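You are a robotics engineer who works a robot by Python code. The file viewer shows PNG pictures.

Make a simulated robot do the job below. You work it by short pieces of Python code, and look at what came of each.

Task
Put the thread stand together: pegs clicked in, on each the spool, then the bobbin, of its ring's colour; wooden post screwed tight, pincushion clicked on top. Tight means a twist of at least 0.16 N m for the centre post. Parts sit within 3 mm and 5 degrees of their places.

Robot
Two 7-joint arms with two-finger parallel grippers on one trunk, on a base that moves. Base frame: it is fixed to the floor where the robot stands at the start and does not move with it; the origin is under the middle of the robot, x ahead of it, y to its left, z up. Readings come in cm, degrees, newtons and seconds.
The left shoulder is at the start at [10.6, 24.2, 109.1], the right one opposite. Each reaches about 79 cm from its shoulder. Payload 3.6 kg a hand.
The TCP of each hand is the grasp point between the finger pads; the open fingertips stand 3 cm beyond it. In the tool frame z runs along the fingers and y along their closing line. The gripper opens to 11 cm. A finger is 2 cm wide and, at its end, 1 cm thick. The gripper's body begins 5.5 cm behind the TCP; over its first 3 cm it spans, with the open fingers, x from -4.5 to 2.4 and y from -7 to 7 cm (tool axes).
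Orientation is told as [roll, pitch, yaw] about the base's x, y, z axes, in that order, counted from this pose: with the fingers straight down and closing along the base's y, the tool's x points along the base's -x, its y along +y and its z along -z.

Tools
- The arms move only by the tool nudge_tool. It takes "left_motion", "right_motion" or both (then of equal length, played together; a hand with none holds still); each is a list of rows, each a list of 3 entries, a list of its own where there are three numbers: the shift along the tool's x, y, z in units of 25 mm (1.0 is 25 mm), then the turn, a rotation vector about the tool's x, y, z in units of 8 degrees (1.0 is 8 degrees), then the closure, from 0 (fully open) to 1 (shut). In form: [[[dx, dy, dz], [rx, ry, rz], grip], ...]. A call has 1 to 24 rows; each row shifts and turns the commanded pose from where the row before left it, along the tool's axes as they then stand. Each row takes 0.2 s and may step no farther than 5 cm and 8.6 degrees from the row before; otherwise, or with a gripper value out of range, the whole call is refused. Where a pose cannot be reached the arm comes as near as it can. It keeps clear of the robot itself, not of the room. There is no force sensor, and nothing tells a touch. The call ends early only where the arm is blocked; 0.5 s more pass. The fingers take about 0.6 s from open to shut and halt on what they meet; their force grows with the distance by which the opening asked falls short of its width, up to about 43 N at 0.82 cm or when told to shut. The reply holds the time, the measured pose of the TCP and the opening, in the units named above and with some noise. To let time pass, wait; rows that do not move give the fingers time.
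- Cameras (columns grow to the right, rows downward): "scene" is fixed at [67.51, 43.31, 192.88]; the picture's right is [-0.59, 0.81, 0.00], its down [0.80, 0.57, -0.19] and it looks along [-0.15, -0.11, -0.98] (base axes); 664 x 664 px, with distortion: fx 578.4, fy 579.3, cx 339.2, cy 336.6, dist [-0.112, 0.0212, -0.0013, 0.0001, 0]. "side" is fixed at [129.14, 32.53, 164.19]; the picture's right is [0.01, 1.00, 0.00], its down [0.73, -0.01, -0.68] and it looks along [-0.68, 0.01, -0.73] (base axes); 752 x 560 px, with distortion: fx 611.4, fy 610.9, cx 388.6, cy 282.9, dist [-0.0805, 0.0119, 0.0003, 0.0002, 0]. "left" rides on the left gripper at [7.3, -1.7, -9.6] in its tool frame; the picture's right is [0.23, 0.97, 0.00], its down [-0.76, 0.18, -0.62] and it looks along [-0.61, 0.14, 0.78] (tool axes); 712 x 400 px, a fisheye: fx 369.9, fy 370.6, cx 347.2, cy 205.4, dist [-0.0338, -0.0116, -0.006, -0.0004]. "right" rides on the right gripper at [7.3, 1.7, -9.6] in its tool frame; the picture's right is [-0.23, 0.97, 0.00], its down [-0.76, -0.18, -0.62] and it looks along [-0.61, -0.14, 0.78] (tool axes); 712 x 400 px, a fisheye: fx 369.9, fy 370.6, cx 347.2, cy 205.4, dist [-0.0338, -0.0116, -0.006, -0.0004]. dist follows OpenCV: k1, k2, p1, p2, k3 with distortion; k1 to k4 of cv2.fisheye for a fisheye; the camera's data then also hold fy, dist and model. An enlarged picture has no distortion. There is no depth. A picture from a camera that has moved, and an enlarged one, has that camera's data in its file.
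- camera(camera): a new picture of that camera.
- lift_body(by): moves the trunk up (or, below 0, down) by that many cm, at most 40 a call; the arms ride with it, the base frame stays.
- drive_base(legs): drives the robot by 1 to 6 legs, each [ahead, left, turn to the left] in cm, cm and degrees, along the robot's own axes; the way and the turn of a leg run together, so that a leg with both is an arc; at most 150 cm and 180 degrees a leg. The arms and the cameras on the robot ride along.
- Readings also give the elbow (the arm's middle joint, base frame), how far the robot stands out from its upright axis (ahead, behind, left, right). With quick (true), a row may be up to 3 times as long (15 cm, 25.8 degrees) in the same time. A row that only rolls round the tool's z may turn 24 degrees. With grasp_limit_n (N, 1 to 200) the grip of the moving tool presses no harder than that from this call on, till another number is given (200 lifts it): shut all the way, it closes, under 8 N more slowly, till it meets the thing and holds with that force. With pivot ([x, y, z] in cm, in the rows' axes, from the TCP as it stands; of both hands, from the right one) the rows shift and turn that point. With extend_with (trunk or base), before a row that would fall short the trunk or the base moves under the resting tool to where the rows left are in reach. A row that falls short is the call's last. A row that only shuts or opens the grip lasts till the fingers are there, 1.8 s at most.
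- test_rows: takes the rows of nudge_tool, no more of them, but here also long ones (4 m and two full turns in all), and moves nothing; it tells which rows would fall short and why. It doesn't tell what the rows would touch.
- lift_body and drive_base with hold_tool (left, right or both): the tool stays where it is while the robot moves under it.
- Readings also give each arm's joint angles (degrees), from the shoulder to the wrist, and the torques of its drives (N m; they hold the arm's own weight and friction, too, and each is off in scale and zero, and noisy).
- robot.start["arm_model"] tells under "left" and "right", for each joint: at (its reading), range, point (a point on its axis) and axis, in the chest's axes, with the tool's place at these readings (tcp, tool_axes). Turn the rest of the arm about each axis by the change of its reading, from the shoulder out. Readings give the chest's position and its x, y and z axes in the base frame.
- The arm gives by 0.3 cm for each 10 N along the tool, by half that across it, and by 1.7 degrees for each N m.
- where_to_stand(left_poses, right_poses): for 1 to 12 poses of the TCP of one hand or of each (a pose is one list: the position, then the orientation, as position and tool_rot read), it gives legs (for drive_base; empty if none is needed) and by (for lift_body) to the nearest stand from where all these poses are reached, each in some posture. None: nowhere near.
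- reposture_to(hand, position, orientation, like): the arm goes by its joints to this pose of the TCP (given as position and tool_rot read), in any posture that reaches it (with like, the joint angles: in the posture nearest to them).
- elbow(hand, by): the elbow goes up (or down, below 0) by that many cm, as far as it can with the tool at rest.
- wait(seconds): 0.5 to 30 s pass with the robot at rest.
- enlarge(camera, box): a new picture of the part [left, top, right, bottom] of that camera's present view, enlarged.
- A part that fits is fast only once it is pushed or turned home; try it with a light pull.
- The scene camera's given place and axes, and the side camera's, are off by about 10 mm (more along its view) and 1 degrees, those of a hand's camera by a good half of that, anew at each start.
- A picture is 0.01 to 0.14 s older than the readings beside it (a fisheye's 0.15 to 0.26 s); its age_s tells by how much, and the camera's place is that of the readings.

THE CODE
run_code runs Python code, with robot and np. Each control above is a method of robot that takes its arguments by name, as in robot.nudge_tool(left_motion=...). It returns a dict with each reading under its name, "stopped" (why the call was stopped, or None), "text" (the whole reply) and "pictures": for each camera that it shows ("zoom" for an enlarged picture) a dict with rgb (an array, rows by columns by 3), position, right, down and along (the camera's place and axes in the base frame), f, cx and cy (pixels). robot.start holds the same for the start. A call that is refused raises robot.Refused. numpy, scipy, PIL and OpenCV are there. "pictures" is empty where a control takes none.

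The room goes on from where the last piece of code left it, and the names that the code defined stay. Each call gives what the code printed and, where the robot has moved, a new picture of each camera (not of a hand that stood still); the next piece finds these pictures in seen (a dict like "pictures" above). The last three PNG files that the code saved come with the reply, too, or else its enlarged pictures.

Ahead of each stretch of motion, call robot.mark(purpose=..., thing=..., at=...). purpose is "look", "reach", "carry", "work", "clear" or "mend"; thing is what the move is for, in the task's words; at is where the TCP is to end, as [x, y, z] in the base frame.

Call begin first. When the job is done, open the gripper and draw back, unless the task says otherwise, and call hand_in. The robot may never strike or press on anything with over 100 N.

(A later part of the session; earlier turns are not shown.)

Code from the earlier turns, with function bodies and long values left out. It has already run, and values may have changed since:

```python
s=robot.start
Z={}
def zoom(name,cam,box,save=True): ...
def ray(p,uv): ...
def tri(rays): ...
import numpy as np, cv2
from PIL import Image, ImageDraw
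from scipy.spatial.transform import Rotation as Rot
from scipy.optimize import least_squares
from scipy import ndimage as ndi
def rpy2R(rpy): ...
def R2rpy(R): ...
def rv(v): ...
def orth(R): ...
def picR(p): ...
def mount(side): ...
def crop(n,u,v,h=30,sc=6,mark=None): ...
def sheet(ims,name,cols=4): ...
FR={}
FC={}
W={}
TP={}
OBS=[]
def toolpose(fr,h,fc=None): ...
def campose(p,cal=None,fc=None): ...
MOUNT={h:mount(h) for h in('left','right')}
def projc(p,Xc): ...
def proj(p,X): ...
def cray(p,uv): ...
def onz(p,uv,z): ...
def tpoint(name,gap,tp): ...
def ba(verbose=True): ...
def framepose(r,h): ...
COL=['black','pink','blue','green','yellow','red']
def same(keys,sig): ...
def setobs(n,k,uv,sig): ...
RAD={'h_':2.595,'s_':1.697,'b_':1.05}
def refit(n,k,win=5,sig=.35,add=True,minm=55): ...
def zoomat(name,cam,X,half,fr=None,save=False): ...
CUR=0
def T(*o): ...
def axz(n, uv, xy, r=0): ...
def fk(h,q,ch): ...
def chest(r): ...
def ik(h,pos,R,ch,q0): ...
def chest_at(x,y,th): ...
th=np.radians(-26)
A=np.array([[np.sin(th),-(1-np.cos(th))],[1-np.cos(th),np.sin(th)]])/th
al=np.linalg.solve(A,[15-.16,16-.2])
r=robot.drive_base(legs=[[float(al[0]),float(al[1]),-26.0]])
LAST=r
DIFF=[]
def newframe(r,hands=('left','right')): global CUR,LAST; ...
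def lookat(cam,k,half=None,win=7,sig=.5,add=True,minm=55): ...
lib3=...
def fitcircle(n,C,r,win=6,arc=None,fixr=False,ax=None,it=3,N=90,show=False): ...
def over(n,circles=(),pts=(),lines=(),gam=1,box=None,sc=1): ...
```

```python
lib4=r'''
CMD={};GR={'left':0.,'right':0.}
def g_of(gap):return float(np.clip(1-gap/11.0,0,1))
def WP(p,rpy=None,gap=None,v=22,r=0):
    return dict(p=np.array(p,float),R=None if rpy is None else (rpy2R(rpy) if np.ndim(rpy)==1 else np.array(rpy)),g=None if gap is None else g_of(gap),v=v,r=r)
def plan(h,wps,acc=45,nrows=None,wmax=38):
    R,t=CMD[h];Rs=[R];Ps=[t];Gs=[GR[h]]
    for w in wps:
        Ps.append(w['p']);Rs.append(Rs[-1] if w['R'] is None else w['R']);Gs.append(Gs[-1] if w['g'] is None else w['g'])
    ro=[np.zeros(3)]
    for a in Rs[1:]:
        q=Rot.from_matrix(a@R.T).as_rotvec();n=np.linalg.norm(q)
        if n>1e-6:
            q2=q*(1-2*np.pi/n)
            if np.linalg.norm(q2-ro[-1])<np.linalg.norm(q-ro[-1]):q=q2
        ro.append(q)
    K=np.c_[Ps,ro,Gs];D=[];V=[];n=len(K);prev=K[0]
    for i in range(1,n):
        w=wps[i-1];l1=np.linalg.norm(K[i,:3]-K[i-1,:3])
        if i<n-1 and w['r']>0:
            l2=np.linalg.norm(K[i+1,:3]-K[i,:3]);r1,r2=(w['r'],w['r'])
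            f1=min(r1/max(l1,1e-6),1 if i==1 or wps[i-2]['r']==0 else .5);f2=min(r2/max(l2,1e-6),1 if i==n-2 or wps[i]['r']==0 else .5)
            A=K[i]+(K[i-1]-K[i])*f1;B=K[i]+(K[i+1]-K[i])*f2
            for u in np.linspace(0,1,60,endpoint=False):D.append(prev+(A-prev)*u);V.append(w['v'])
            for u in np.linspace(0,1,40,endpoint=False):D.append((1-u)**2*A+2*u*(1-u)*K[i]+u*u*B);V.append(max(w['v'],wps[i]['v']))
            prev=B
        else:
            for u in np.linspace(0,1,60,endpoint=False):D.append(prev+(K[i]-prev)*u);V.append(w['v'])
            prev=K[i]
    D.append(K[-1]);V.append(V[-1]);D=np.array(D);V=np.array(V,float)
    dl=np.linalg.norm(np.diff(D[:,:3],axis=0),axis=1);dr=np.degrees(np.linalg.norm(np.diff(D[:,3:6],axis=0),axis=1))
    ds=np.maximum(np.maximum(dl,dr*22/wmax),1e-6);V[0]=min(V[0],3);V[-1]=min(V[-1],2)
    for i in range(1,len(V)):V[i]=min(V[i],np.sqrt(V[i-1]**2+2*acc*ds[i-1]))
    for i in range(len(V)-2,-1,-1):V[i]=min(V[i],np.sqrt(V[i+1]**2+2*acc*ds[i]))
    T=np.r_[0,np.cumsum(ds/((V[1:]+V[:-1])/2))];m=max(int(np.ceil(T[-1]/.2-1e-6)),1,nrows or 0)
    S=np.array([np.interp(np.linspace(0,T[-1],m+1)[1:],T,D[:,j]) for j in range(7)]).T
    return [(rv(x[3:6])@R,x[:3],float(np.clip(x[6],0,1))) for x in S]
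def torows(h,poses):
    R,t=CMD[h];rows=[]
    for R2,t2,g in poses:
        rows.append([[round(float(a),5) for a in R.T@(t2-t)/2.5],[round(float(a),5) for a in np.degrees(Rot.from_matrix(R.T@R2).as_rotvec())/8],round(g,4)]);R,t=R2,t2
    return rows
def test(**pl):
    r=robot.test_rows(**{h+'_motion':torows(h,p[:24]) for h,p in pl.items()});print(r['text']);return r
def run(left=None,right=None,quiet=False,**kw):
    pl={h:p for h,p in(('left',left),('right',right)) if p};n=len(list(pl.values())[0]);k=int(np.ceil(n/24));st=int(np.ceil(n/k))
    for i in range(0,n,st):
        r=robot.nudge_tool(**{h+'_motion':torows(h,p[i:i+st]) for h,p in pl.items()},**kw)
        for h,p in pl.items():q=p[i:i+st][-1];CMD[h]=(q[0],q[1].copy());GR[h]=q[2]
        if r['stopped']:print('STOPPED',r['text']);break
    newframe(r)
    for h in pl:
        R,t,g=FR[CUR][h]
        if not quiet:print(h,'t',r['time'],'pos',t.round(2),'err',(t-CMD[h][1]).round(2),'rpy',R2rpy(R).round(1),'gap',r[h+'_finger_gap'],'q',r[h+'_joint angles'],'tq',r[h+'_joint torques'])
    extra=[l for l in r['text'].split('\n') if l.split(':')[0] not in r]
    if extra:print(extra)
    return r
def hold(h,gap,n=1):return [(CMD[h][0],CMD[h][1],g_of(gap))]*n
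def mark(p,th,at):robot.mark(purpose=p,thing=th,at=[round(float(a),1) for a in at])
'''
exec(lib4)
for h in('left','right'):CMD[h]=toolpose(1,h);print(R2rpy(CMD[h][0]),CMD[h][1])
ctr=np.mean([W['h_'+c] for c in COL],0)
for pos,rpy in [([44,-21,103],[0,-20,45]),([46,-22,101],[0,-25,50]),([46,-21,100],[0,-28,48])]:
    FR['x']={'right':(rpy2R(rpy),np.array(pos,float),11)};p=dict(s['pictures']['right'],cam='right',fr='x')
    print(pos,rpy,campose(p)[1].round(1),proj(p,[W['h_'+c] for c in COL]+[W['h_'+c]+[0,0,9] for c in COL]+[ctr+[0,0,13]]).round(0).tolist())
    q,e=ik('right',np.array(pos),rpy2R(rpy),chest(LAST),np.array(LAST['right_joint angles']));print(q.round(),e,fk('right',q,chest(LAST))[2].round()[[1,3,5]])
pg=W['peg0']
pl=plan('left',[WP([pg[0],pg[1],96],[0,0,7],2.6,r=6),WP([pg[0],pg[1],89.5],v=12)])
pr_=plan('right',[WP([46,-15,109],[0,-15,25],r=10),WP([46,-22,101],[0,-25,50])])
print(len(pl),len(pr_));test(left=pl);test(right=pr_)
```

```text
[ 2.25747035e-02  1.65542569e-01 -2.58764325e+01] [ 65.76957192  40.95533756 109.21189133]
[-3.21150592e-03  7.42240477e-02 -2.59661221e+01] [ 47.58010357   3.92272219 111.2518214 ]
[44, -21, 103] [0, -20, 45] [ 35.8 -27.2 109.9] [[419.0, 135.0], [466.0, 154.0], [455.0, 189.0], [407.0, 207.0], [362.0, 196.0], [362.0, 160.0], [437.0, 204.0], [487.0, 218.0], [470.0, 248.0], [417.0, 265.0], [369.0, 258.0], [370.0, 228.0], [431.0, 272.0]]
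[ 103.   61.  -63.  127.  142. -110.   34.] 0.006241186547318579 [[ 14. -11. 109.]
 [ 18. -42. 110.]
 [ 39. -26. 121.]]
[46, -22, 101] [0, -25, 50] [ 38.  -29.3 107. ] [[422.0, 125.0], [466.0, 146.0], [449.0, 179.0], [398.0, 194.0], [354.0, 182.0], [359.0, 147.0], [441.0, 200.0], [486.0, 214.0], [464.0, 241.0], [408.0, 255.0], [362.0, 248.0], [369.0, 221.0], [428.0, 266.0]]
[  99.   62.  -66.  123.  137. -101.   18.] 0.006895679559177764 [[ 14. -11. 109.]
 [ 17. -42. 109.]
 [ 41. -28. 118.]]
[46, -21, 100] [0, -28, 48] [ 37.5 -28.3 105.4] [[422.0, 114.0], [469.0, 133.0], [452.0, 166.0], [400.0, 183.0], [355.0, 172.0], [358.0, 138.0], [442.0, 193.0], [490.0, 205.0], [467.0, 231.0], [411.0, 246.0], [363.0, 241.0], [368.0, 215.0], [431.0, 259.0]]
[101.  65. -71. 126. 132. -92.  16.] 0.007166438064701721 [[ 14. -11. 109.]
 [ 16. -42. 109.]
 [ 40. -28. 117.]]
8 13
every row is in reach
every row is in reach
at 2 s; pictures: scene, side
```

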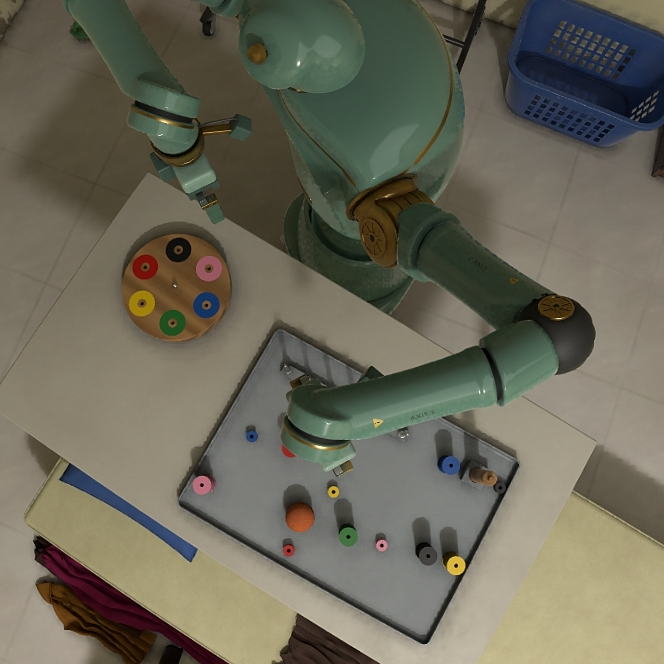

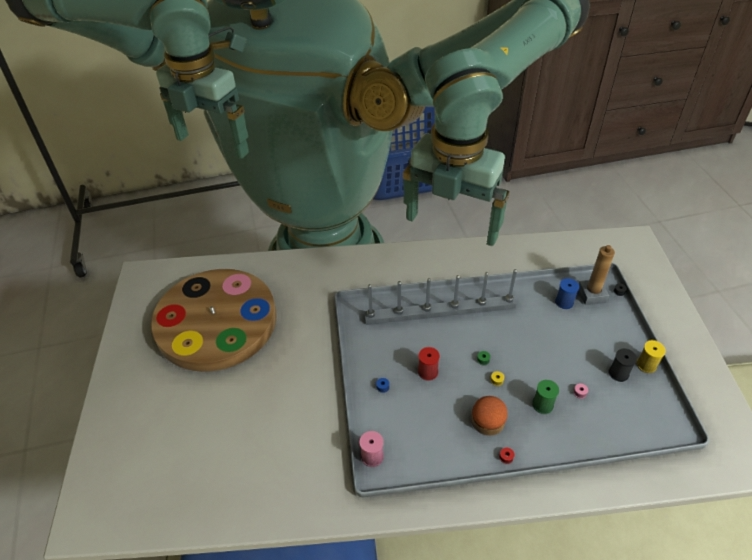

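```python
pr_=plan('right',[WP([46,-14,108],[0,-16,20],r=10),WP([46,-22,99.5],[0,-32,50])])
pl=plan('left',[WP([pg[0],pg[1],99],[0,0,7],2.6,r=5),WP([pg[0],pg[1],89.5],v=12)],nrows=len(pr_))
print(len(pl),len(pr_));t_=robot.test_rows(left_motion=torows('left',pl),right_motion=torows('right',pr_));print(t_['text'])
if 'every row' in t_['text']:
    mark('reach','first peg',[pg[0],pg[1],85.7])
    r=run(pl,pr_);print(r['text'])
```

```text
13 13
every row is in reach
left t 5.2 pos [60.77 28.9  89.51] err [-0.09 -0.01  0.01] rpy [-0.3  0.1  7.1] gap 2.58 q [-5.6, 130.9, 1.8, 139.7, 117.4, -55.4, 100.5] tq [7.86, 7.25, 3.56, -1.34, 0.21, 0.05, 0.2]
right t 5.2 pos [ 46.   -21.96  99.46] err [ 0.    0.04 -0.04] rpy [ -0.1 -32.1  50.1] gap 10.96 q [75.5, 61.8, -42.5, 125.6, 132.5, -101.8, 16.0] tq [9.4, 2.92, 6.07, 0.2, 0.2, 0.36, 0.03]
time: 5.2
left_position: [60.71, 28.86, 89.59]
left_tool_rot: [-0.3, 0.1, 7.1]
left_finger_gap: 2.58
left_joint angles: [-5.6, 130.9, 1.8, 139.7, 117.4, -55.4, 100.5]
left_joint torques: [7.86, 7.25, 3.56, -1.34, 0.21, 0.05, 0.2]
left_elbow: [53.74, 50.01, 127.27]
right_position: [45.96, -21.99, 99.42]
right_tool_rot: [-0.1, -32.1, 50.1]
right_finger_gap: 10.96
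right_joint angles: [75.5, 61.8, -42.5, 125.6, 132.5, -101.8, 16.0]
right_joint torques: [9.4, 2.92, 6.07, 0.2, 0.2, 0.36, 0.03]
right_elbow: [15.97, -41.08, 103.14]
left joints allow a turn about the tool's z of: [290.0, -80.0]
right joints allow a turn about the tool's z of: [170.0, -230.0]
trunk travel left (down, up): [-20.9, 55.4]
robot x, y, heading: [14.54, 15.76, -25.7]
stands out: [51.7, 32.4, 55.5, 58.3]
chest position: [22.4, 11.96, 109.58]
chest axes: [[0.873, -0.4239, -0.2414], [0.4368, 0.8996, 0.0], [0.2172, -0.1054, 0.9704]]
at 5 s; pictures: scene, right, left, side
```

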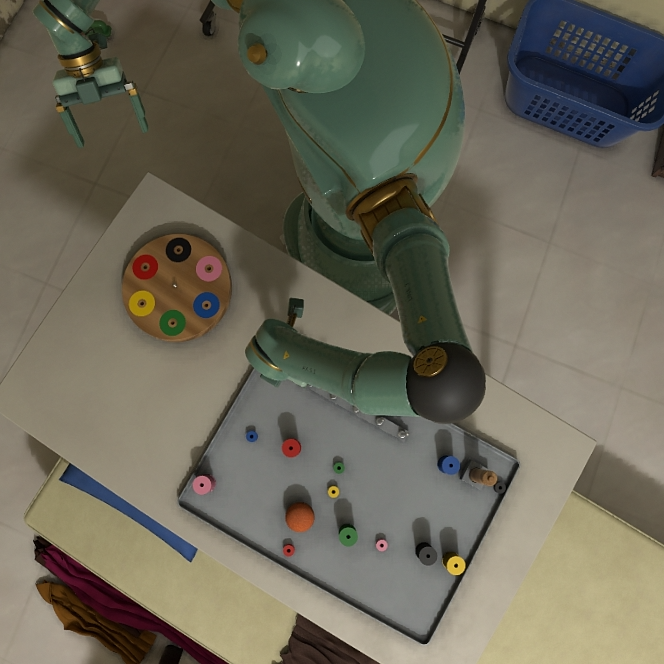

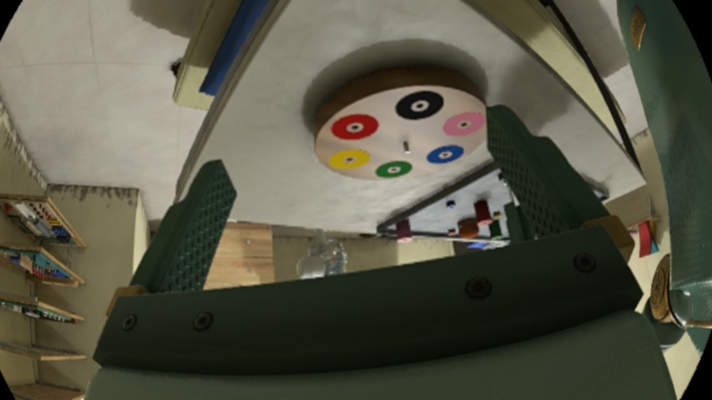

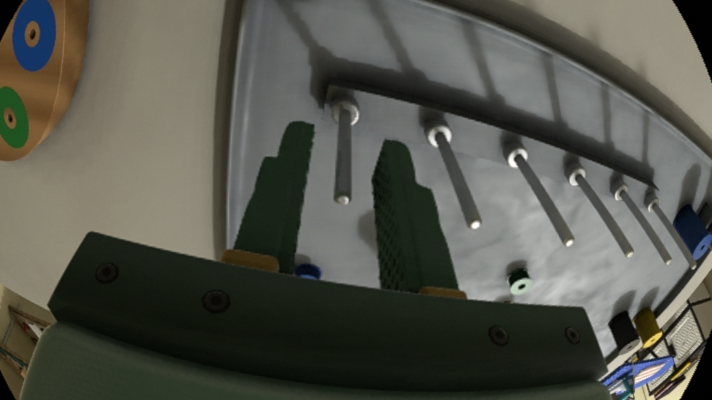

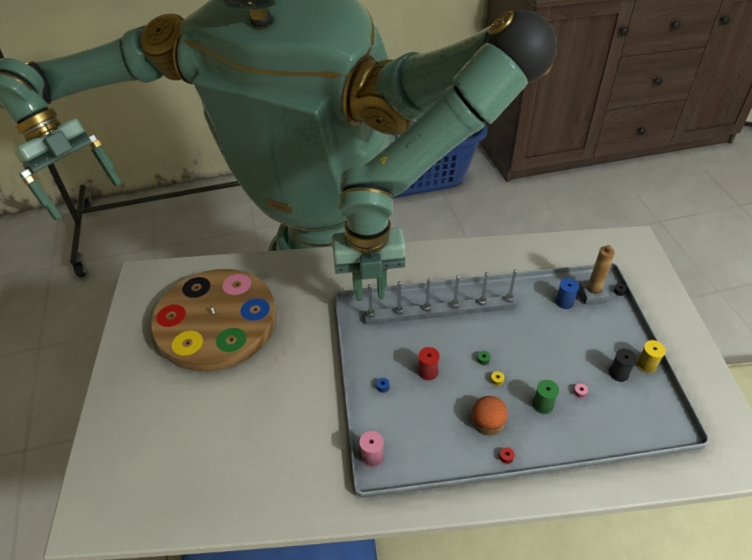

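```python
for cam,ks in [('right',['h_'+c for c in COL if c!='pink']),('left',['b_green'])]:
    for k in ks:
        n,C,e,m=lookat(cam,k,win=9);print(n,(C-W[k]).round(2),round(e,2),m,Z[n]['f'])
zoomat('l2_a','left',W['peg0']+[0,0,-4],70);zoomat('l2_b','left',W['peg1']+[0,2.5,-4],80)
zoomat('sd2_lh','side',FR[CUR]['left'][1]+[0,0,2],50)
def tpts(h,fr=None):
    fr=CUR if fr is None else fr;R,t=toolpose(fr,h);return {k:t+R@tpoint(k,FR[fr][h][2],TP) for k in['F++','F+-','F-+','F--','s0','s2','s3']}
pegc=lambda i:[(np.r_[W['peg%d'%i][:2],82.5],.69),(W['peg%d'%i]-[0,0,.15],.29)]
over('l2_a',pegc(0),list(tpts('left').values())[:4]+[W['peg0']],gam=.7).save('a.png')
over('l2_b',pegc(1)+pegc(2),[W['peg1'],W['peg2']],gam=.7).save('b.png')
over('sd2_lh',pegc(0),tpts('left').values(),gam=.7).save('c.png')
hr=W['h_red']
pl=plan('left',[WP([pg[0],pg[1],85.7]),WP([pg[0],pg[1],91],r=2),WP([hr[0],hr[1],91],r=2),WP([hr[0],hr[1],87])]);print(len(pl));test(left=pl)
```

```text
right2_h_black [0.04 0.14 0.  ] 0.35 90 2254.1
right2_h_blue [0.04 0.15 0.  ] 0.34 90 2306.3
right2_h_green [0.04 0.16 0.  ] 0.35 90 2517.6
right2_h_yellow [0.   0.13 0.  ] 0.54 86 2549.8
right2_h_red [0.03 0.14 0.  ] 0.4 90 2463.1
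left2_b_green [-0.03 -0.06  0.  ] 0.15 61 1768.7
13
left hand would fall short: row 9, 10, 11, 12 (row 9: joint 1, 2 at its end (1 is at the shoulder); short by 2.7 cm and 0.0 degrees; another posture of the arm reaches the last pose; with extend_with the robot looks for a place from which the rows are in reach)
at 5 s; pictures: scene, side, a.png, b.png, c.png
```

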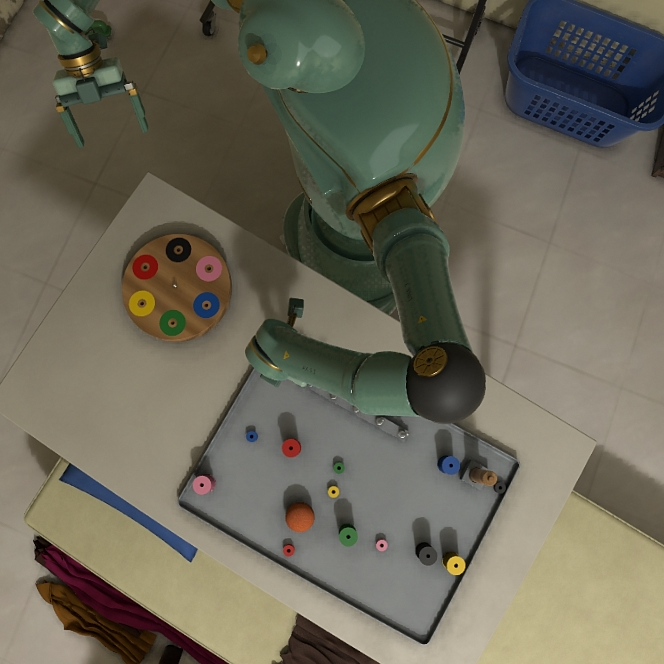

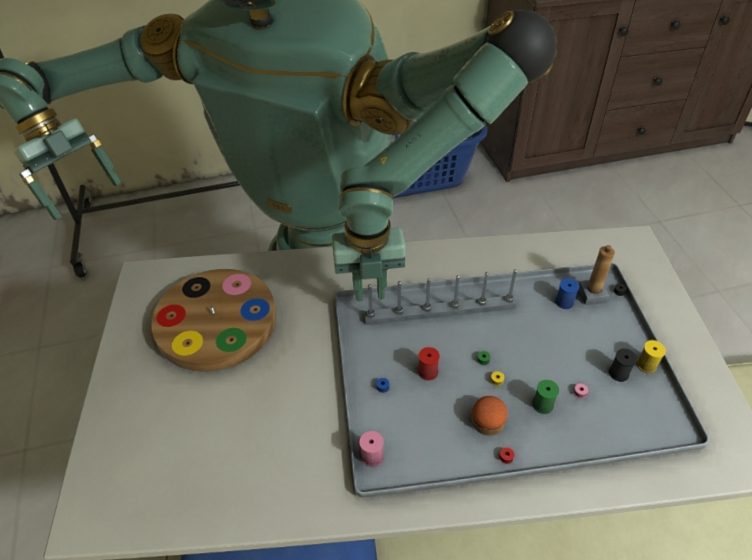

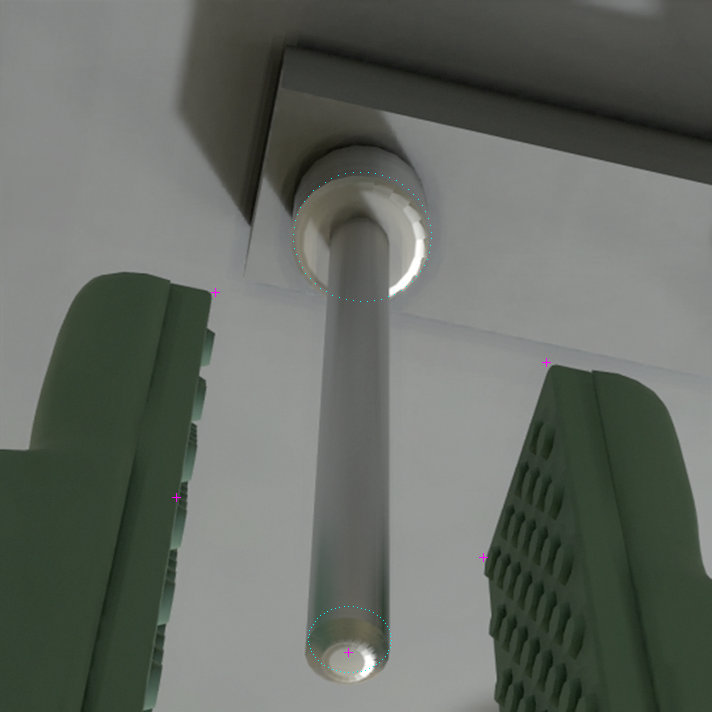

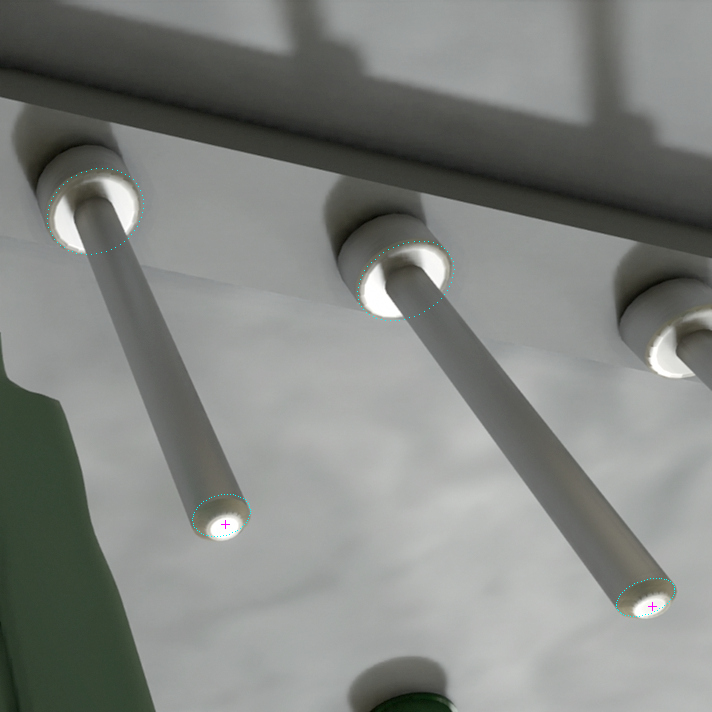

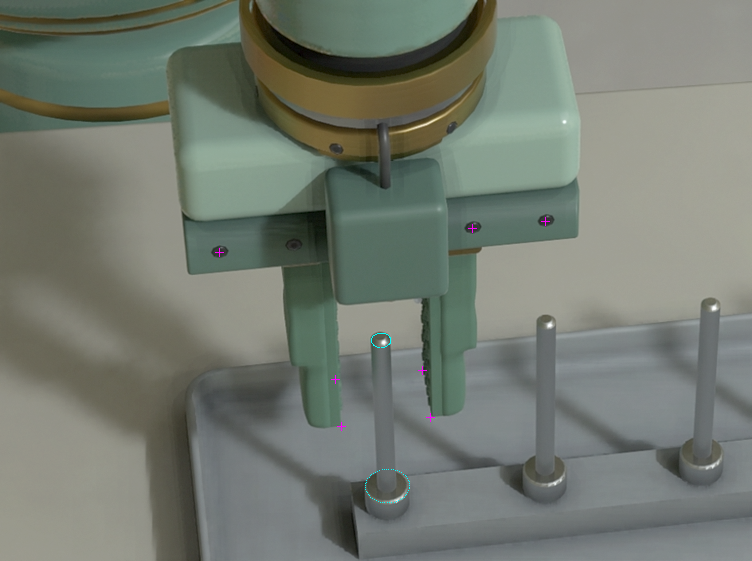

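```python
OBS+= [('l2_a','peg0',348,662,4),('l2_b','peg1',225.5,527,3),('l2_b','peg2',650,606,3),('l2_a',('left','F+-'),212,291,2),('l2_a',('left','F++'),551,364,2),('l2_a',('left','F-+'),484,571,3)]
OBS+= [('sd2_lh',('left','s0'),219.5,251.5,1),('sd2_lh',('left','s1'),294,244.3,1),('sd2_lh',('left','s2'),473,227.5,1),('sd2_lh',('left','s3'),546,220.3,1),('sd2_lh','peg0',380.5,338,1.5),('sd2_lh','peg1',546,320,1.5),('sd2_lh','peg2',710,302.5,1.5)]
sol=ba();print(TP)
for k in ['h_black','h_blue','h_yellow','peg0','peg5','s_pink','b_red','b_black']:print(k,W[k].round(2))
for d in DIFF:print(d[0],d[1],'pic-read (base)',(FR[d[1]][d[0]][0]@d[2]).round(3),'corr',FC[(d[1],d[0])][3:].round(3))
R,t=toolpose(CUR,'left');print(R2rpy(R),t,CMD['left'][1])
ch=chest(LAST)
q0,e=ik('left',np.array([pg[0],pg[1],99]),rpy2R([0,0,7]),ch,np.array(LAST['left_joint angles']))
q1,e1=ik('left',np.array([hr[0],hr[1],99]),rpy2R([0,0,7]),ch,np.array([125,10,-100,85,136,-102,138.]));print(q0.round(),e,q1.round(),e1)
for u in np.linspace(0,1,11):
    R,t,pts,_=fk('left',q0+(q1-q0)*u,ch);print(t.round(1),R2rpy(R).round(),pts[3].round())
```

```text
cost 44.04912144254073 n 161
side [-0.28 -0.5   0.05] [-0.34  0.59 -0.49]
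scene [-1.27  0.95 -0.82] [ 0.13 -1.36  0.54]
left [ 0.1  -0.39 -0.07] [ 0.19  0.11 -0.03]
right [ 0.68  0.03 -0.54] [-0.25  0.36 -0.29]
(0, 'left') [-0.06  0.01  0.01] [-0.002 -0.031  0.025]
(0, 'right') [ 0.01 -0.02  0.02] [-0.068  0.014 -0.045]
(1, 'left') [0.   0.02 0.02] [ 0.032  0.025 -0.001]
(1, 'right') [ 0.01  0.04 -0.03] [0.074 0.065 0.003]
(2, 'left') [ 0.02 -0.03 -0.01] [-0.005  0.029  0.005]
(2, 'right') [-0.04 -0.03 -0.  ] [-0.027 -0.105  0.014]
  bad ('l2_a', ('left', 'F-+')) [  0.3 -12.6]
{'F': array([0.96976975, 0.06442475, 2.99442529]), 's0': array([-2.29193666, -4.59244614, -6.36833435]), 's1': array([-2.28786985, -2.50511336, -6.36605704]), 's2': array([-2.28820069,  2.51093043, -6.36719734]), 's3': array([-2.29367325,  4.58954893, -6.3717967 ])}
h_black [54.9  -3.06 82.77]
h_blue [60.32  8.54 82.77]
h_yellow [67.65 -1.95 82.78]
peg0 [60.92 28.95 89.39]
peg5 [57.72 53.71 89.4 ]
s_pink [87.29 29.39 84.97]
b_red [87.75 49.33 81.57]
b_black [54.85 74.9  81.57]
left 1 pic-read (base) [-0.016 -0.105 -0.026] corr [ 0.032  0.025 -0.001]
right 1 pic-read (base) [0.114 0.162 0.162] corr [0.074 0.065 0.003]
left 2 pic-read (base) [ 0.121  0.078 -0.169] corr [-0.005  0.029  0.005]
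right 2 pic-read (base) [0.088 0.069 0.073] corr [-0.027 -0.105  0.014]
[-0.25638658  0.06257888  7.11177342] [60.76558886 28.92847415 89.51024857] [60.86067617 28.91125467 89.5       ]
[ 12. 133.   4. 136. 143. -72.  93.] 0.0016688704634793437 [ 123.   11. -100.   85.  142. -104.  137.] 0.00027389149396249863
[60.9 28.9 99. ] [-0. -0.  7.] [ 48.  52. 130.]
[63.7 30.7 99.5] [-11.   3.  19.] [ 47.  57. 125.]
[65.8 31.  98.6] [-19.  11.  26.] [ 47.  60. 119.]
[67.4 29.2 96.9] [-25.  20.  29.] [ 49.  60. 112.]
[68.5 25.1 95.4] [-28.  28.  27.] [ 53.  58. 107.]
[68.7 19.2 94.7] [-29.  34.  22.] [ 57.  54. 104.]
[67.8 12.6 94.8] [-27.  35.  17.] [ 61.  49. 103.]
[66.1  6.2 95.6] [-22.  33.  12.] [ 64.  42. 105.]
[63.9  0.8 96.5] [-15.  26.   9.] [ 66.  35. 108.]
[62.2 -3.3 97.6] [-7. 15.  8.] [ 65.  29. 113.]
[61.6 -6.2 99. ] [-0. -0.  7.] [ 63.  23. 119.]
at 5 s; pictures: none, as the robot has not moved
```

```python
OBS[:]=[o for o in OBS if not(o[0]=='l2_a' and o[1]==('left','F-+'))]
def bias(h='left'):
    R,t=toolpose(CUR,h);return CMD[h][1]-t
b=bias();print(b)
tg=np.r_[W['peg0'][:2],85.7]+b
pl=plan('left',[WP(tg,None,1.6,v=10)])
pl+=[(pl[-1][0],pl[-1][1],1.0)]
r=run(pl)
zoomat('sd3_lh','side',FR[CUR]['left'][1]+[0,0,0],45);zoomat('l3_a','left',W['peg0']+[0,0,-5],80)
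over('sd3_lh',pegc(0),tpts('left').values(),gam=.7).save('a.png');over('l3_a',pegc(0),list(tpts('left').values())[:4],gam=.7).save('b.png')
```

```text
[ 0.09508731 -0.01721948 -0.01024857]
left t 6.7 pos [61.03 28.86 85.62] err [ 0.01 -0.07 -0.07] rpy [-0.1  0.2  7.2] gap 0.48 q [-14.7, 129.8, 3.3, 138.5, 107.3, -51.8, 105.3] tq [7.87, 5.92, 3.76, -0.68, 0.21, 0.12, 0.17]
at 7 s; pictures: scene, left, side, a.png, b.png
```

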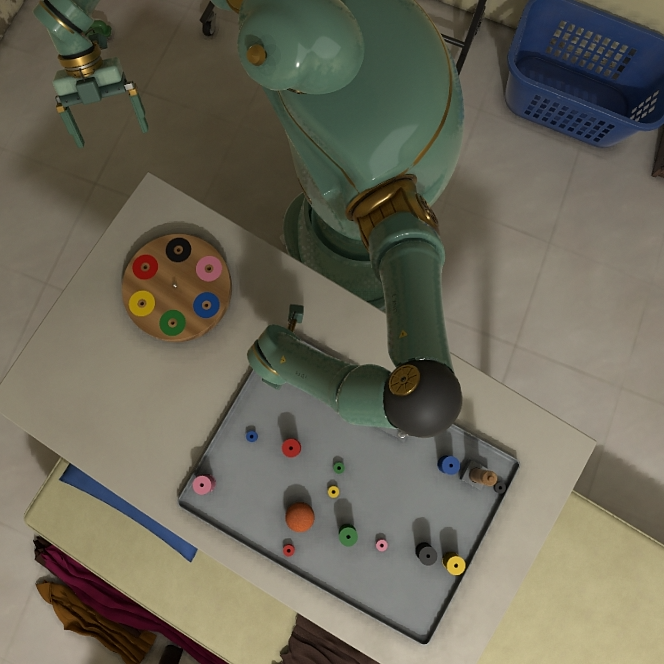

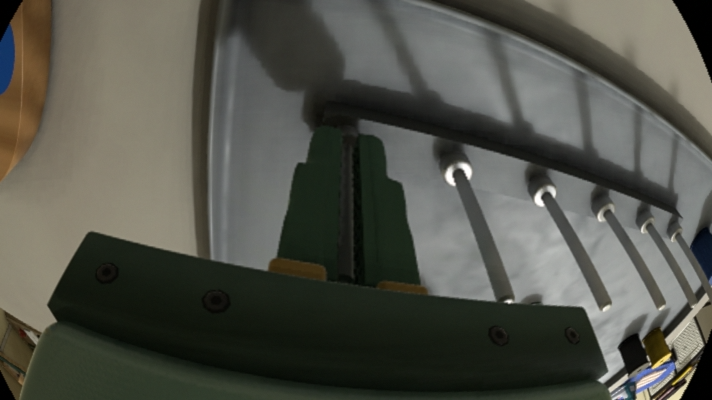

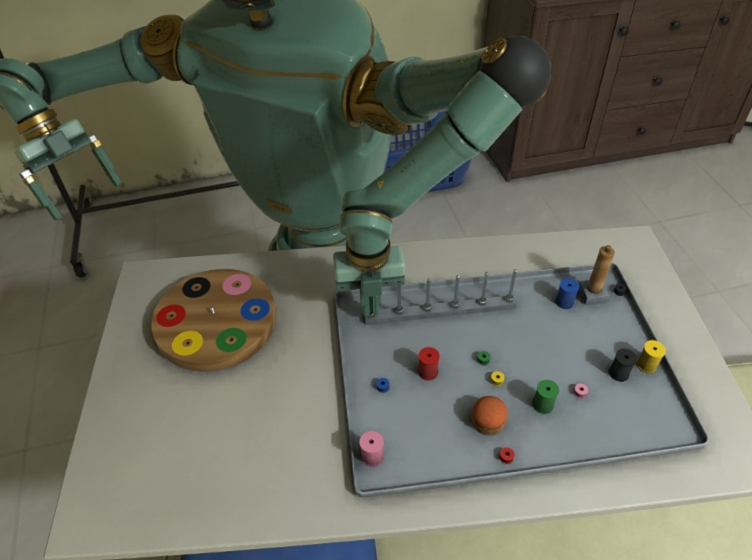

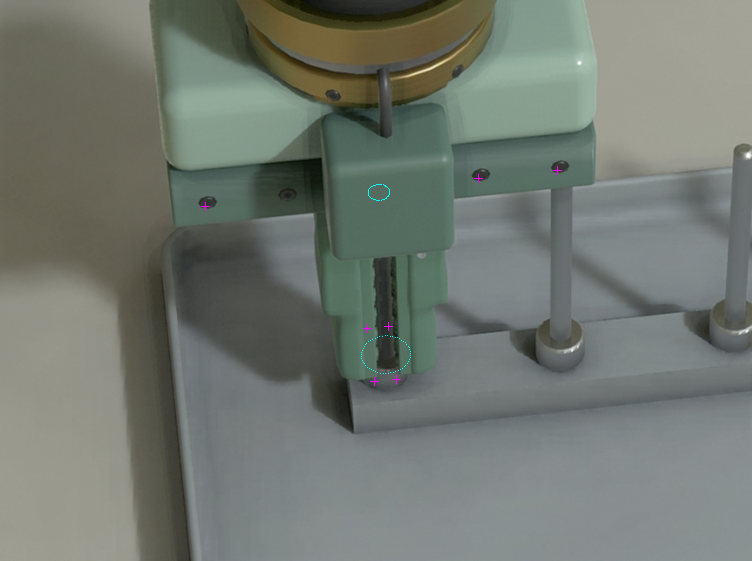

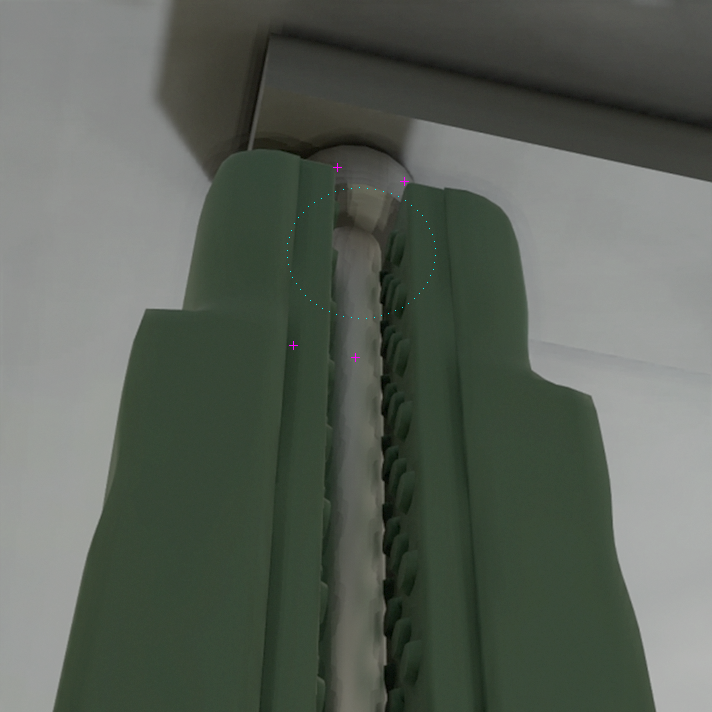

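```python
hr=W['h_red'];mark('carry','first peg',[hr[0],hr[1],86.8])
c=CMD['left'][1]
pl=plan('left',[WP(c+[0,0,2],v=6),WP([c[0],c[1],100.5])])
r=run(pl)
q1,e1=ik('left',np.array([hr[0],hr[1],99]),rpy2R([0,0,7]),chest(LAST),np.array([120,10,-100,85,136,-102,138.]))
r=robot.reposture_to(hand='left',position=[float(hr[0]),float(hr[1]),99.0],orientation=[0,0,7],like=[float(a) for a in q1]);print(r['text'])
newframe(r);CMD['left']=(rpy2R([0,0,7]),np.array([hr[0],hr[1],99.]))
```

```text
left t 8.6 pos [ 60.99  28.93 100.54] err [-0.02  0.    0.04] rpy [-0.1  0.2  7.1] gap 0.48 q [14.1, 132.1, 5.4, 134.9, 147.3, -76.8, 93.3] tq [5.35, 6.93, 3.65, -3.72, 0.15, 0.22, 0.18]
Traceback (most recent call last):
  File "code26", line 7, in <module>
    r=robot.reposture_to(hand='left',position=[float(hr[0]),float(hr[1]),99.0],orientation=[0,0,7],like=[float(a) for a in q1]);print(r['text'])
Refused: it found no way there; nothing moved
at 9 s; pictures: scene, left, side
```

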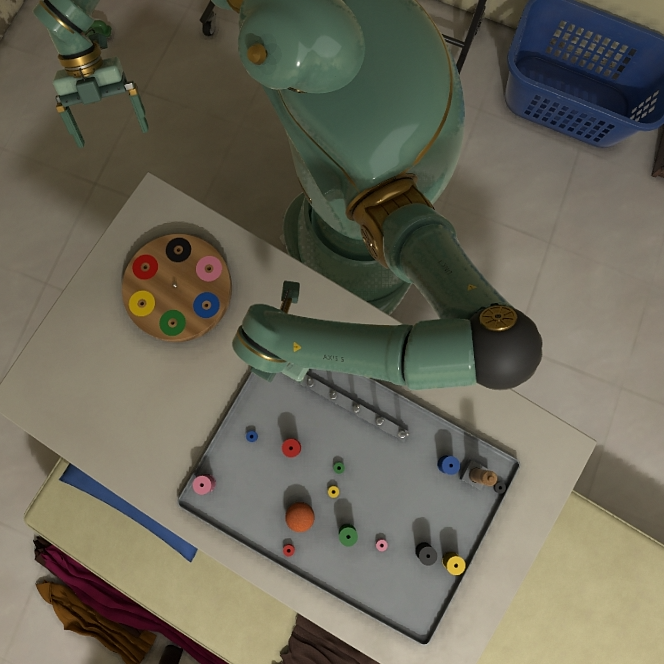

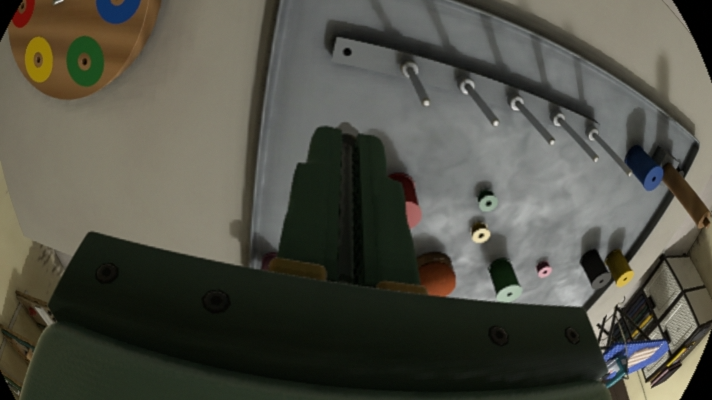

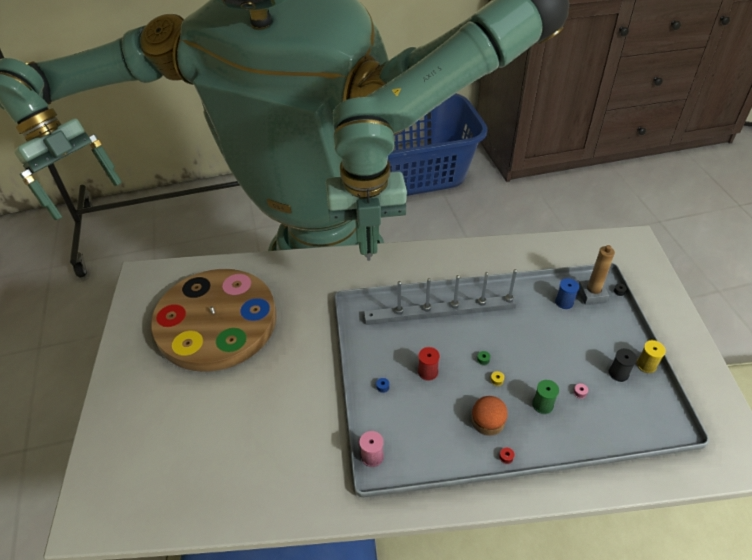

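```python
ch=chest(LAST);q0=np.array(LAST['left_joint angles'])
def lin(q0,q1):
    o=[fk('left',q0+(q1-q0)*u,ch) for u in np.linspace(0,1,21)]
    return 'minz %.1f tilt %.0f elbow %.0f'%(min(a[1][2] for a in o),max(np.degrees(np.arccos(-a[0][2,2])) for a in o),min(a[2][3][2] for a in o))
def ikj1(pos,R,j1,qs):
    def f(x):
        Rt,t,_,_=fk('left',np.r_[j1,x],ch);return np.r_[t-pos,20*Rot.from_matrix(R@Rt.T).as_rotvec()]
    so=least_squares(f,qs[1:]);return np.r_[j1,so.x],np.linalg.norm(so.fun)
Rv=rpy2R([0,0,7])
for pos in [[hr[0],hr[1],99],[hr[0],hr[1],93],[60.3,8.5,99],[61,20,100],[61,29,100.5]]:
    qs=np.array([120,20,-100,95,136,-102,138.])
    for j1 in (130,120,105,90,70,50,30):
        q,e=ikj1(np.array(pos),Rv,j1,qs);qs=q;print(np.round(pos),q.round(),round(e,2),lin(q0,q),fk('left',q,ch)[2][3].round())
qs=q0
for j1 in (10,0,-10,-20,-40,-60):
    q,e=ikj1(CMD['left'][1],Rv,j1,qs);qs=q;print(q.round(),round(e,2),fk('left',q,ch)[2][3].round())
```

```text
code27:5: RuntimeWarning: invalid value encountered in arccos
  return 'minz %.1f tilt %.0f elbow %.0f'%(min(a[1][2] for a in o),max(np.degrees(np.arccos(-a[0][2,2])) for a in o),min(a[2][3][2] for a in o))
[62. -6. 99.] [ 130.    9. -109.   85.  146.  -95.  130.] 0.0 minz 96.3 tilt nan elbow 104 [ 61.  22. 122.]
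[62. -6. 99.] [ 120.   11.  -95.   85.  141. -109.  140.] 0.0 minz 95.3 tilt nan elbow 103 [ 63.  23. 118.]
[62. -6. 99.] [ 105.   10.  -75.   85.  139. -133.  157.] 0.0 minz 93.8 tilt nan elbow 100 [ 64.  22. 110.]
[62. -6. 99.] [  90.    5.  -55.   86.  161. -180.  195.] 0.73 minz 92.2 tilt nan elbow 97 [ 62.  20. 103.]
[62. -6. 99.] [  70.    2.  -38.  100.  140. -180.  186.] 7.02 minz 88.5 tilt nan elbow 91 [59. 21. 94.]
[62. -6. 99.] [  50.  -58.    1.  101.   25. -180.  111.] 5.31 minz 83.5 tilt nan elbow 82 [34.  4. 98.]
[62. -6. 99.] [  30.  -85.    0.  107.   56. -249.  160.] 8.01 minz 75.3 tilt nan elbow 79 [ 24.   3. 107.]
[62. -6. 93.] [ 130.    6. -120.   87.  142.  -80.  124.] 0.0 minz 92.4 tilt nan elbow 103 [ 61.  21. 122.]
[62. -6. 93.] [ 120.   10. -106.   87.  135.  -94.  134.] 0.0 minz 92.3 tilt nan elbow 102 [ 63.  22. 117.]
[62. -6. 93.] [ 105.   12.  -86.   87.  129. -115.  146.] 0.0 minz 90.6 tilt nan elbow 100 [ 64.  23. 110.]
[62. -6. 93.] [  90.    8.  -66.   87.  130. -143.  162.] 0.0 minz 88.8 tilt nan elbow 97 [ 63.  21. 103.]
[62. -6. 93.] [  70.    2.  -44.   94.  139. -180.  186.] 3.53 minz 85.8 tilt nan elbow 91 [59. 20. 93.]
[62. -6. 93.] [  50.  -53.    5.   95.   33. -180.  115.] 2.58 minz 81.5 tilt nan elbow 82 [36.  5. 96.]
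[62. -6. 93.] [  30.  -72.    0.  106.   64. -240.  156.] 6.67 minz 74.9 tilt nan elbow 79 [ 27.   4. 101.]
[60.  8. 99.] [ 130.   37. -103.  117.  141. -101.  140.] 0.0 minz 97.2 tilt nan elbow 107 [ 64.  37. 120.]
[60.  8. 99.] [ 120.   38.  -92.  117.  142. -112.  148.] 0.0 minz 96.7 tilt nan elbow 106 [ 65.  37. 116.]
[60.  8. 99.] [ 105.   37.  -74.  117.  146. -132.  162.] 0.0 minz 96.0 tilt nan elbow 104 [ 66.  36. 110.]
[60.  8. 99.] [  90.   31.  -56.  117.  170. -169.  195.] 0.0 minz 95.3 tilt nan elbow 101 [ 66.  33. 104.]
[60.  8. 99.] [  70.   31.  -37.  125.  170. -180.  199.] 5.3 minz 93.2 tilt nan elbow 95 [63. 35. 96.]
[60.  8. 99.] [  50.   28.  -21.  134.  156. -180.  187.] 10.45 minz 90.4 tilt nan elbow 88 [58. 37. 88.]
[60.  8. 99.] [  30.   17.  -11.  145.  132. -180.  168.] 15.28 minz 86.6 tilt nan elbow 81 [48. 36. 81.]
[ 61  20 100] [ 130.   60.  -99.  130.  146. -113.  139.] 0.0 minz 97.7 tilt nan elbow 109 [ 61.  49. 117.]
[ 61  20 100] [ 120.   61.  -87.  130.  148. -121.  145.] 0.0 minz 97.7 tilt nan elbow 109 [ 61.  49. 114.]
[ 61  20 100] [ 105.   59.  -70.  130.  154. -134.  155.] 0.0 minz 97.7 tilt nan elbow 108 [ 62.  48. 111.]
[ 61  20 100] [  90.   54.  -52.  130.  167. -155.  174.] 0.0 minz 97.7 tilt nan elbow 105 [ 63.  46. 106.]
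[ 61  20 100] [  70.   52.  -30.  133.  186. -180.  195.] 2.93 minz 97.1 tilt nan elbow 100 [ 61.  46. 100.]
[ 61  20 100] [  50.   52.  -10.  139.  180. -180.  187.] 6.8 minz 95.7 tilt nan elbow 95 [58. 48. 95.]
[ 61  20 100] [  30.  113.   -0.  144.  274. -284.  241.] 9.29 minz 100.1 tilt nan elbow 122 [ 47.  59. 122.]
[ 61.  29. 100.] [ 130.   79.  -94.  135.  154. -127.  135.] 0.0 minz 98.5 tilt nan elbow 110 [ 55.  56. 113.]
[ 61.  29. 100.] [ 120.   79.  -83.  135.  155. -130.  138.] 0.0 minz 98.7 tilt nan elbow 110 [ 55.  56. 112.]
[ 61.  29. 100.] [ 105.   78.  -67.  135.  158. -135.  143.] 0.0 minz 99.1 tilt nan elbow 110 [ 56.  56. 110.]
[ 61.  29. 100.] [  90.   76.  -51.  135.  163. -143.  149.] 0.0 minz 99.4 tilt nan elbow 109 [ 56.  55. 109.]
[ 61.  29. 100.] [  70.   69.  -27.  135.  194. -180.  186.] 0.03 minz 99.9 tilt nan elbow 104 [ 58.  54. 104.]
[ 61.  29. 100.] [  50.   69.   -5.  137.  192. -180.  182.] 2.4 minz 99.3 tilt nan elbow 101 [ 56.  55. 101.]
[ 61.  29. 100.] [  30.  109.   -0.  139.  265. -263.  229.] 3.12 minz 100.5 tilt nan elbow 120 [ 48.  59. 120.]
[ 10. 121.  14. 135. 145. -90. 105.] 0.0 [ 50.  55. 125.]
[   0.  110.   29.  135.  147. -104.  117.] 0.0 [ 52.  56. 120.]
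[ -10.  106.   42.  135.  148. -112.  123.] 0.0 [ 53.  57. 118.]
[ -20.  103.   53.  135.  150. -116.  127.] 0.0 [ 54.  57. 116.]
[ -40.  101.   75.  135.  152. -124.  133.] 0.0 [ 55.  57. 114.]
[ -60.  101.   97.  135.  155. -130.  138.] 0.0 [ 55.  56. 112.]
at 9 s; pictures: none, as the robot has not moved
```

```python
ok=False
for pos,like in [([hr[0],hr[1],97],[130,8,-112,86,144,-90,128]),([61,1.2,98],[130,22,-106,102,142,-97,135]),([60.5,8.5,99],[130,37,-103,117,141,-101,140]),([61,20,100],[120,61,-87,130,148,-121,145])]:
    try:
        r=robot.reposture_to(hand='left',position=[float(a) for a in pos],orientation=[0,0,7],like=[float(a) for a in like]);ok=True;break
    except robot.Refused as e:print(pos,e)
if ok:
    print(pos,r['text']);newframe(r);CMD['left']=(rpy2R([0,0,7]),np.array(pos,float))
```

```text
[np.float64(61.595918916952634), np.float64(-6.1815306565170705), 97] it found no way there; nothing moved
[61, 1.2, 98] it found no way there; nothing moved
[60.5, 8.5, 99] it found no way there; nothing moved
[61, 20, 100] it found no way there; nothing moved
at 9 s; pictures: scene, side
```

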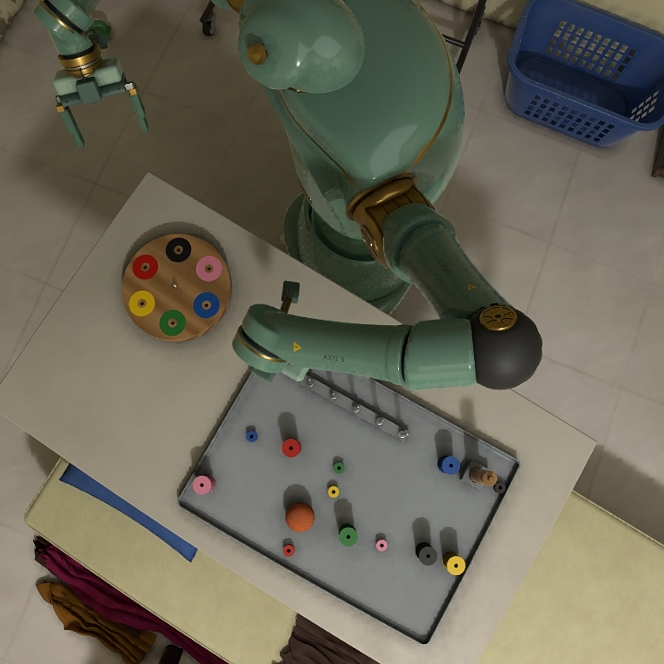

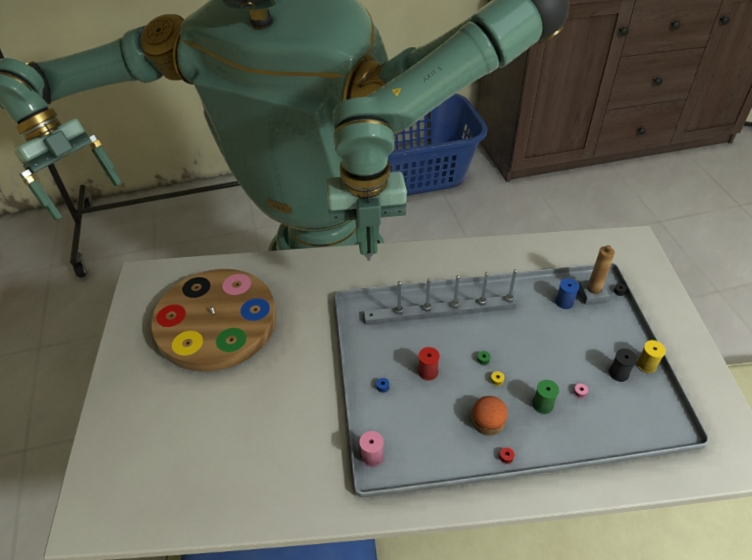

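```python
def lin(q0,q1):
    o=[fk('left',q0+(q1-q0)*u,ch) for u in np.linspace(0,1,21)]
    return 'minz %.1f tilt %.0f elbow %.0f'%(min(a[1][2] for a in o),max(np.degrees(np.arccos(np.clip(-a[0][2,2],-1,1))) for a in o),min(a[2][3][2] for a in o))
def swivel(pos,qs,n=14):
    q,e=ik('left',np.array(pos,float),Rv,ch,qs);out=[]
    for i in range(400):
        R,t,pts,ax=fk('left',q,ch);J=np.r_[np.cross(ax,t-pts).T,20*ax.T]
        nv=np.linalg.svd(J)[2][-1]
        dz=fk('left',q+nv*.5,ch)[2][3][2]-pts[3][2]
        nv=nv*(-1 if dz>0 else 1) if i==0 else nv*np.sign(nv@pv)
        pv=nv;q=q+nv*.8
        R,t,pts,ax=fk('left',q,ch);J=np.r_[np.cross(ax,t-pts).T,20*ax.T]
        q=q+np.degrees(np.linalg.pinv(J)@np.r_[pos-t,20*Rot.from_matrix(Rv@R.T).as_rotvec()])
        if i%25==0:out.append((q.round().astype(int).tolist(),round(pts[3][2],1)))
        if pts[3][2]<104:break
    return out
print(lin(q0,np.array([130,8,-112,86,144,-90,128.])),lin(q0,np.array([105,78,-67,135,158,-135,143.])))
for pos in [[61,35,98],[61,38,98],[61,41,97],[58,36,98]]:
    print(pos);[print('   ',a) for a in swivel(np.array(pos,float),q0)]
```

```text
minz 95.6 tilt 49 elbow 103 minz 99.1 tilt 13 elbow 110
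[61, 35, 98]
    ([27, 127, -15, 137, 139, -77, 86], np.float64(127.7))
    ([32, 117, -13, 137, 139, -90, 96], np.float64(123.0))
    ([38, 107, -14, 137, 141, -103, 106], np.float64(118.3))
    ([48, 100, -20, 137, 144, -115, 114], np.float64(114.3))
    ([61, 96, -31, 137, 147, -121, 119], np.float64(112.2))
    ([76, 94, -44, 137, 148, -125, 121], np.float64(111.2))
    ([90, 94, -58, 137, 149, -127, 123], np.float64(110.5))
    ([104, 93, -72, 137, 150, -128, 124], np.float64(110.1))
    ([118, 93, -86, 137, 150, -130, 125], np.float64(109.7))
    ([133, 93, -100, 137, 151, -131, 126], np.float64(109.3))
    ([147, 93, -113, 137, 152, -133, 128], np.float64(109.0))
    ([161, 94, -127, 137, 153, -134, 129], np.float64(108.5))
    ([176, 95, -141, 137, 154, -137, 131], np.float64(107.8))
    ([189, 97, -153, 137, 158, -142, 136], np.float64(106.5))
    ([199, 101, -161, 137, 164, -152, 144], np.float64(104.7))
[61, 38, 98]
    ([34, 130, -24, 136, 140, -77, 79], np.float64(127.9))
    ([41, 120, -25, 136, 139, -89, 89], np.float64(123.4))
    ([51, 112, -29, 136, 141, -101, 97], np.float64(119.0))
    ([63, 106, -37, 136, 143, -111, 105], np.float64(115.5))
    ([76, 102, -47, 136, 145, -119, 110], np.float64(113.0))
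    ([90, 100, -60, 136, 147, -124, 114], np.float64(111.3))
    ([104, 99, -72, 136, 150, -129, 117], np.float64(110.0))
    ([119, 99, -85, 136, 152, -133, 121], np.float64(108.9))
    ([133, 99, -98, 136, 154, -137, 124], np.float64(107.9))
    ([147, 99, -111, 136, 157, -141, 128], np.float64(106.8))
    ([160, 101, -123, 136, 160, -147, 133], np.float64(105.6))
    ([172, 102, -133, 136, 166, -155, 140], np.float64(104.2))
[61, 41, 97]
    ([38, 132, -33, 135, 137, -74, 71], np.float64(128.0))
    ([47, 123, -36, 135, 137, -86, 81], np.float64(123.6))
    ([58, 116, -41, 135, 138, -98, 89], np.float64(119.4))
    ([71, 111, -49, 135, 140, -108, 95], np.float64(115.8))
    ([84, 108, -58, 135, 142, -116, 101], np.float64(113.0))
    ([98, 106, -70, 135, 145, -123, 106], np.float64(110.8))
    ([112, 105, -81, 135, 147, -130, 111], np.float64(108.9))
    ([126, 105, -93, 135, 151, -136, 116], np.float64(107.2))
    ([139, 105, -104, 135, 155, -143, 122], np.float64(105.5))
[58, 36, 98]
    ([35, 131, -21, 143, 140, -75, 85], np.float64(128.4))
    ([42, 121, -22, 143, 140, -88, 95], np.float64(123.8))
    ([50, 112, -26, 143, 142, -100, 104], np.float64(119.4))
    ([61, 106, -33, 143, 145, -111, 111], np.float64(115.7))
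    ([75, 102, -43, 143, 147, -118, 117], np.float64(113.2))
    ([88, 100, -56, 143, 150, -123, 121], np.float64(111.5))
    ([103, 98, -69, 143, 152, -127, 124], np.float64(110.3))
    ([117, 98, -82, 143, 154, -131, 127], np.float64(109.3))
    ([131, 98, -95, 143, 156, -134, 130], np.float64(108.3))
    ([145, 98, -108, 143, 158, -138, 133], np.float64(107.4))
    ([159, 99, -121, 143, 161, -143, 138], np.float64(106.3))
    ([172, 101, -132, 143, 166, -149, 143], np.float64(105.0))
at 9 s; pictures: none, as the robot has not moved
```

```python
ok=False
for pos,j1 in [([61,26,99],110),([61,29,100.5],110),([61,29,100.5],95),([63,30,103],120)]:
    like,e=ikj1(np.array(pos,float),Rv,j1,np.array([105,78,-67,135,158,-135,143.]));print(like.round(),lin(q0,like))
    try:
        r=robot.reposture_to(hand='left',position=[float(a) for a in pos],orientation=[0,0,7],like=[float(a) for a in like]);ok=True;break
    except robot.Refused as e:print(pos,e)
if ok:
    print(pos,r['text']);newframe(r);CMD['left']=(rpy2R([0,0,7]),np.array(pos,float))
```

```text
[ 110.   73.  -76.  135.  151. -128.  142.] minz 97.6 tilt 15 elbow 109
[61, 26, 99] time: 12.3
left_position: [61.11, 26.03, 98.93]
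left_tool_rot: [0.1, -0.2, 6.9]
left_finger_gap: 0.48
left_joint angles: [110.9, 73.3, -77.0, 134.9, 151.3, -128.2, 142.2]
left_joint torques: [8.35, -1.16, 5.3, -1.94, 0.31, 0.07, 0.09]
left_elbow: [57.92, 53.69, 111.01]
right_position: [45.98, -22.01, 99.44]
right_tool_rot: [-0.1, -32.1, 50.0]
right_finger_gap: 10.96
right_joint angles: [75.7, 61.8, -42.4, 125.6, 132.7, -101.9, 16.2]
right_joint torques: [9.25, 3.16, 5.65, 0.05, 0.21, 0.31, 0.03]
right_elbow: [15.79, -41.2, 103.22]
trunk travel left (down, up): [-20.9, 55.4]
robot x, y, heading: [14.54, 15.76, -25.7]
stands out: [51.7, 32.4, 59.8, 58.3]
chest position: [22.49, 11.94, 109.61]
chest axes: [[0.8727, -0.4237, -0.2426], [0.4367, 0.8996, 0.0], [0.2182, -0.1059, 0.9701]]
at 12 s; pictures: scene, left, side
```

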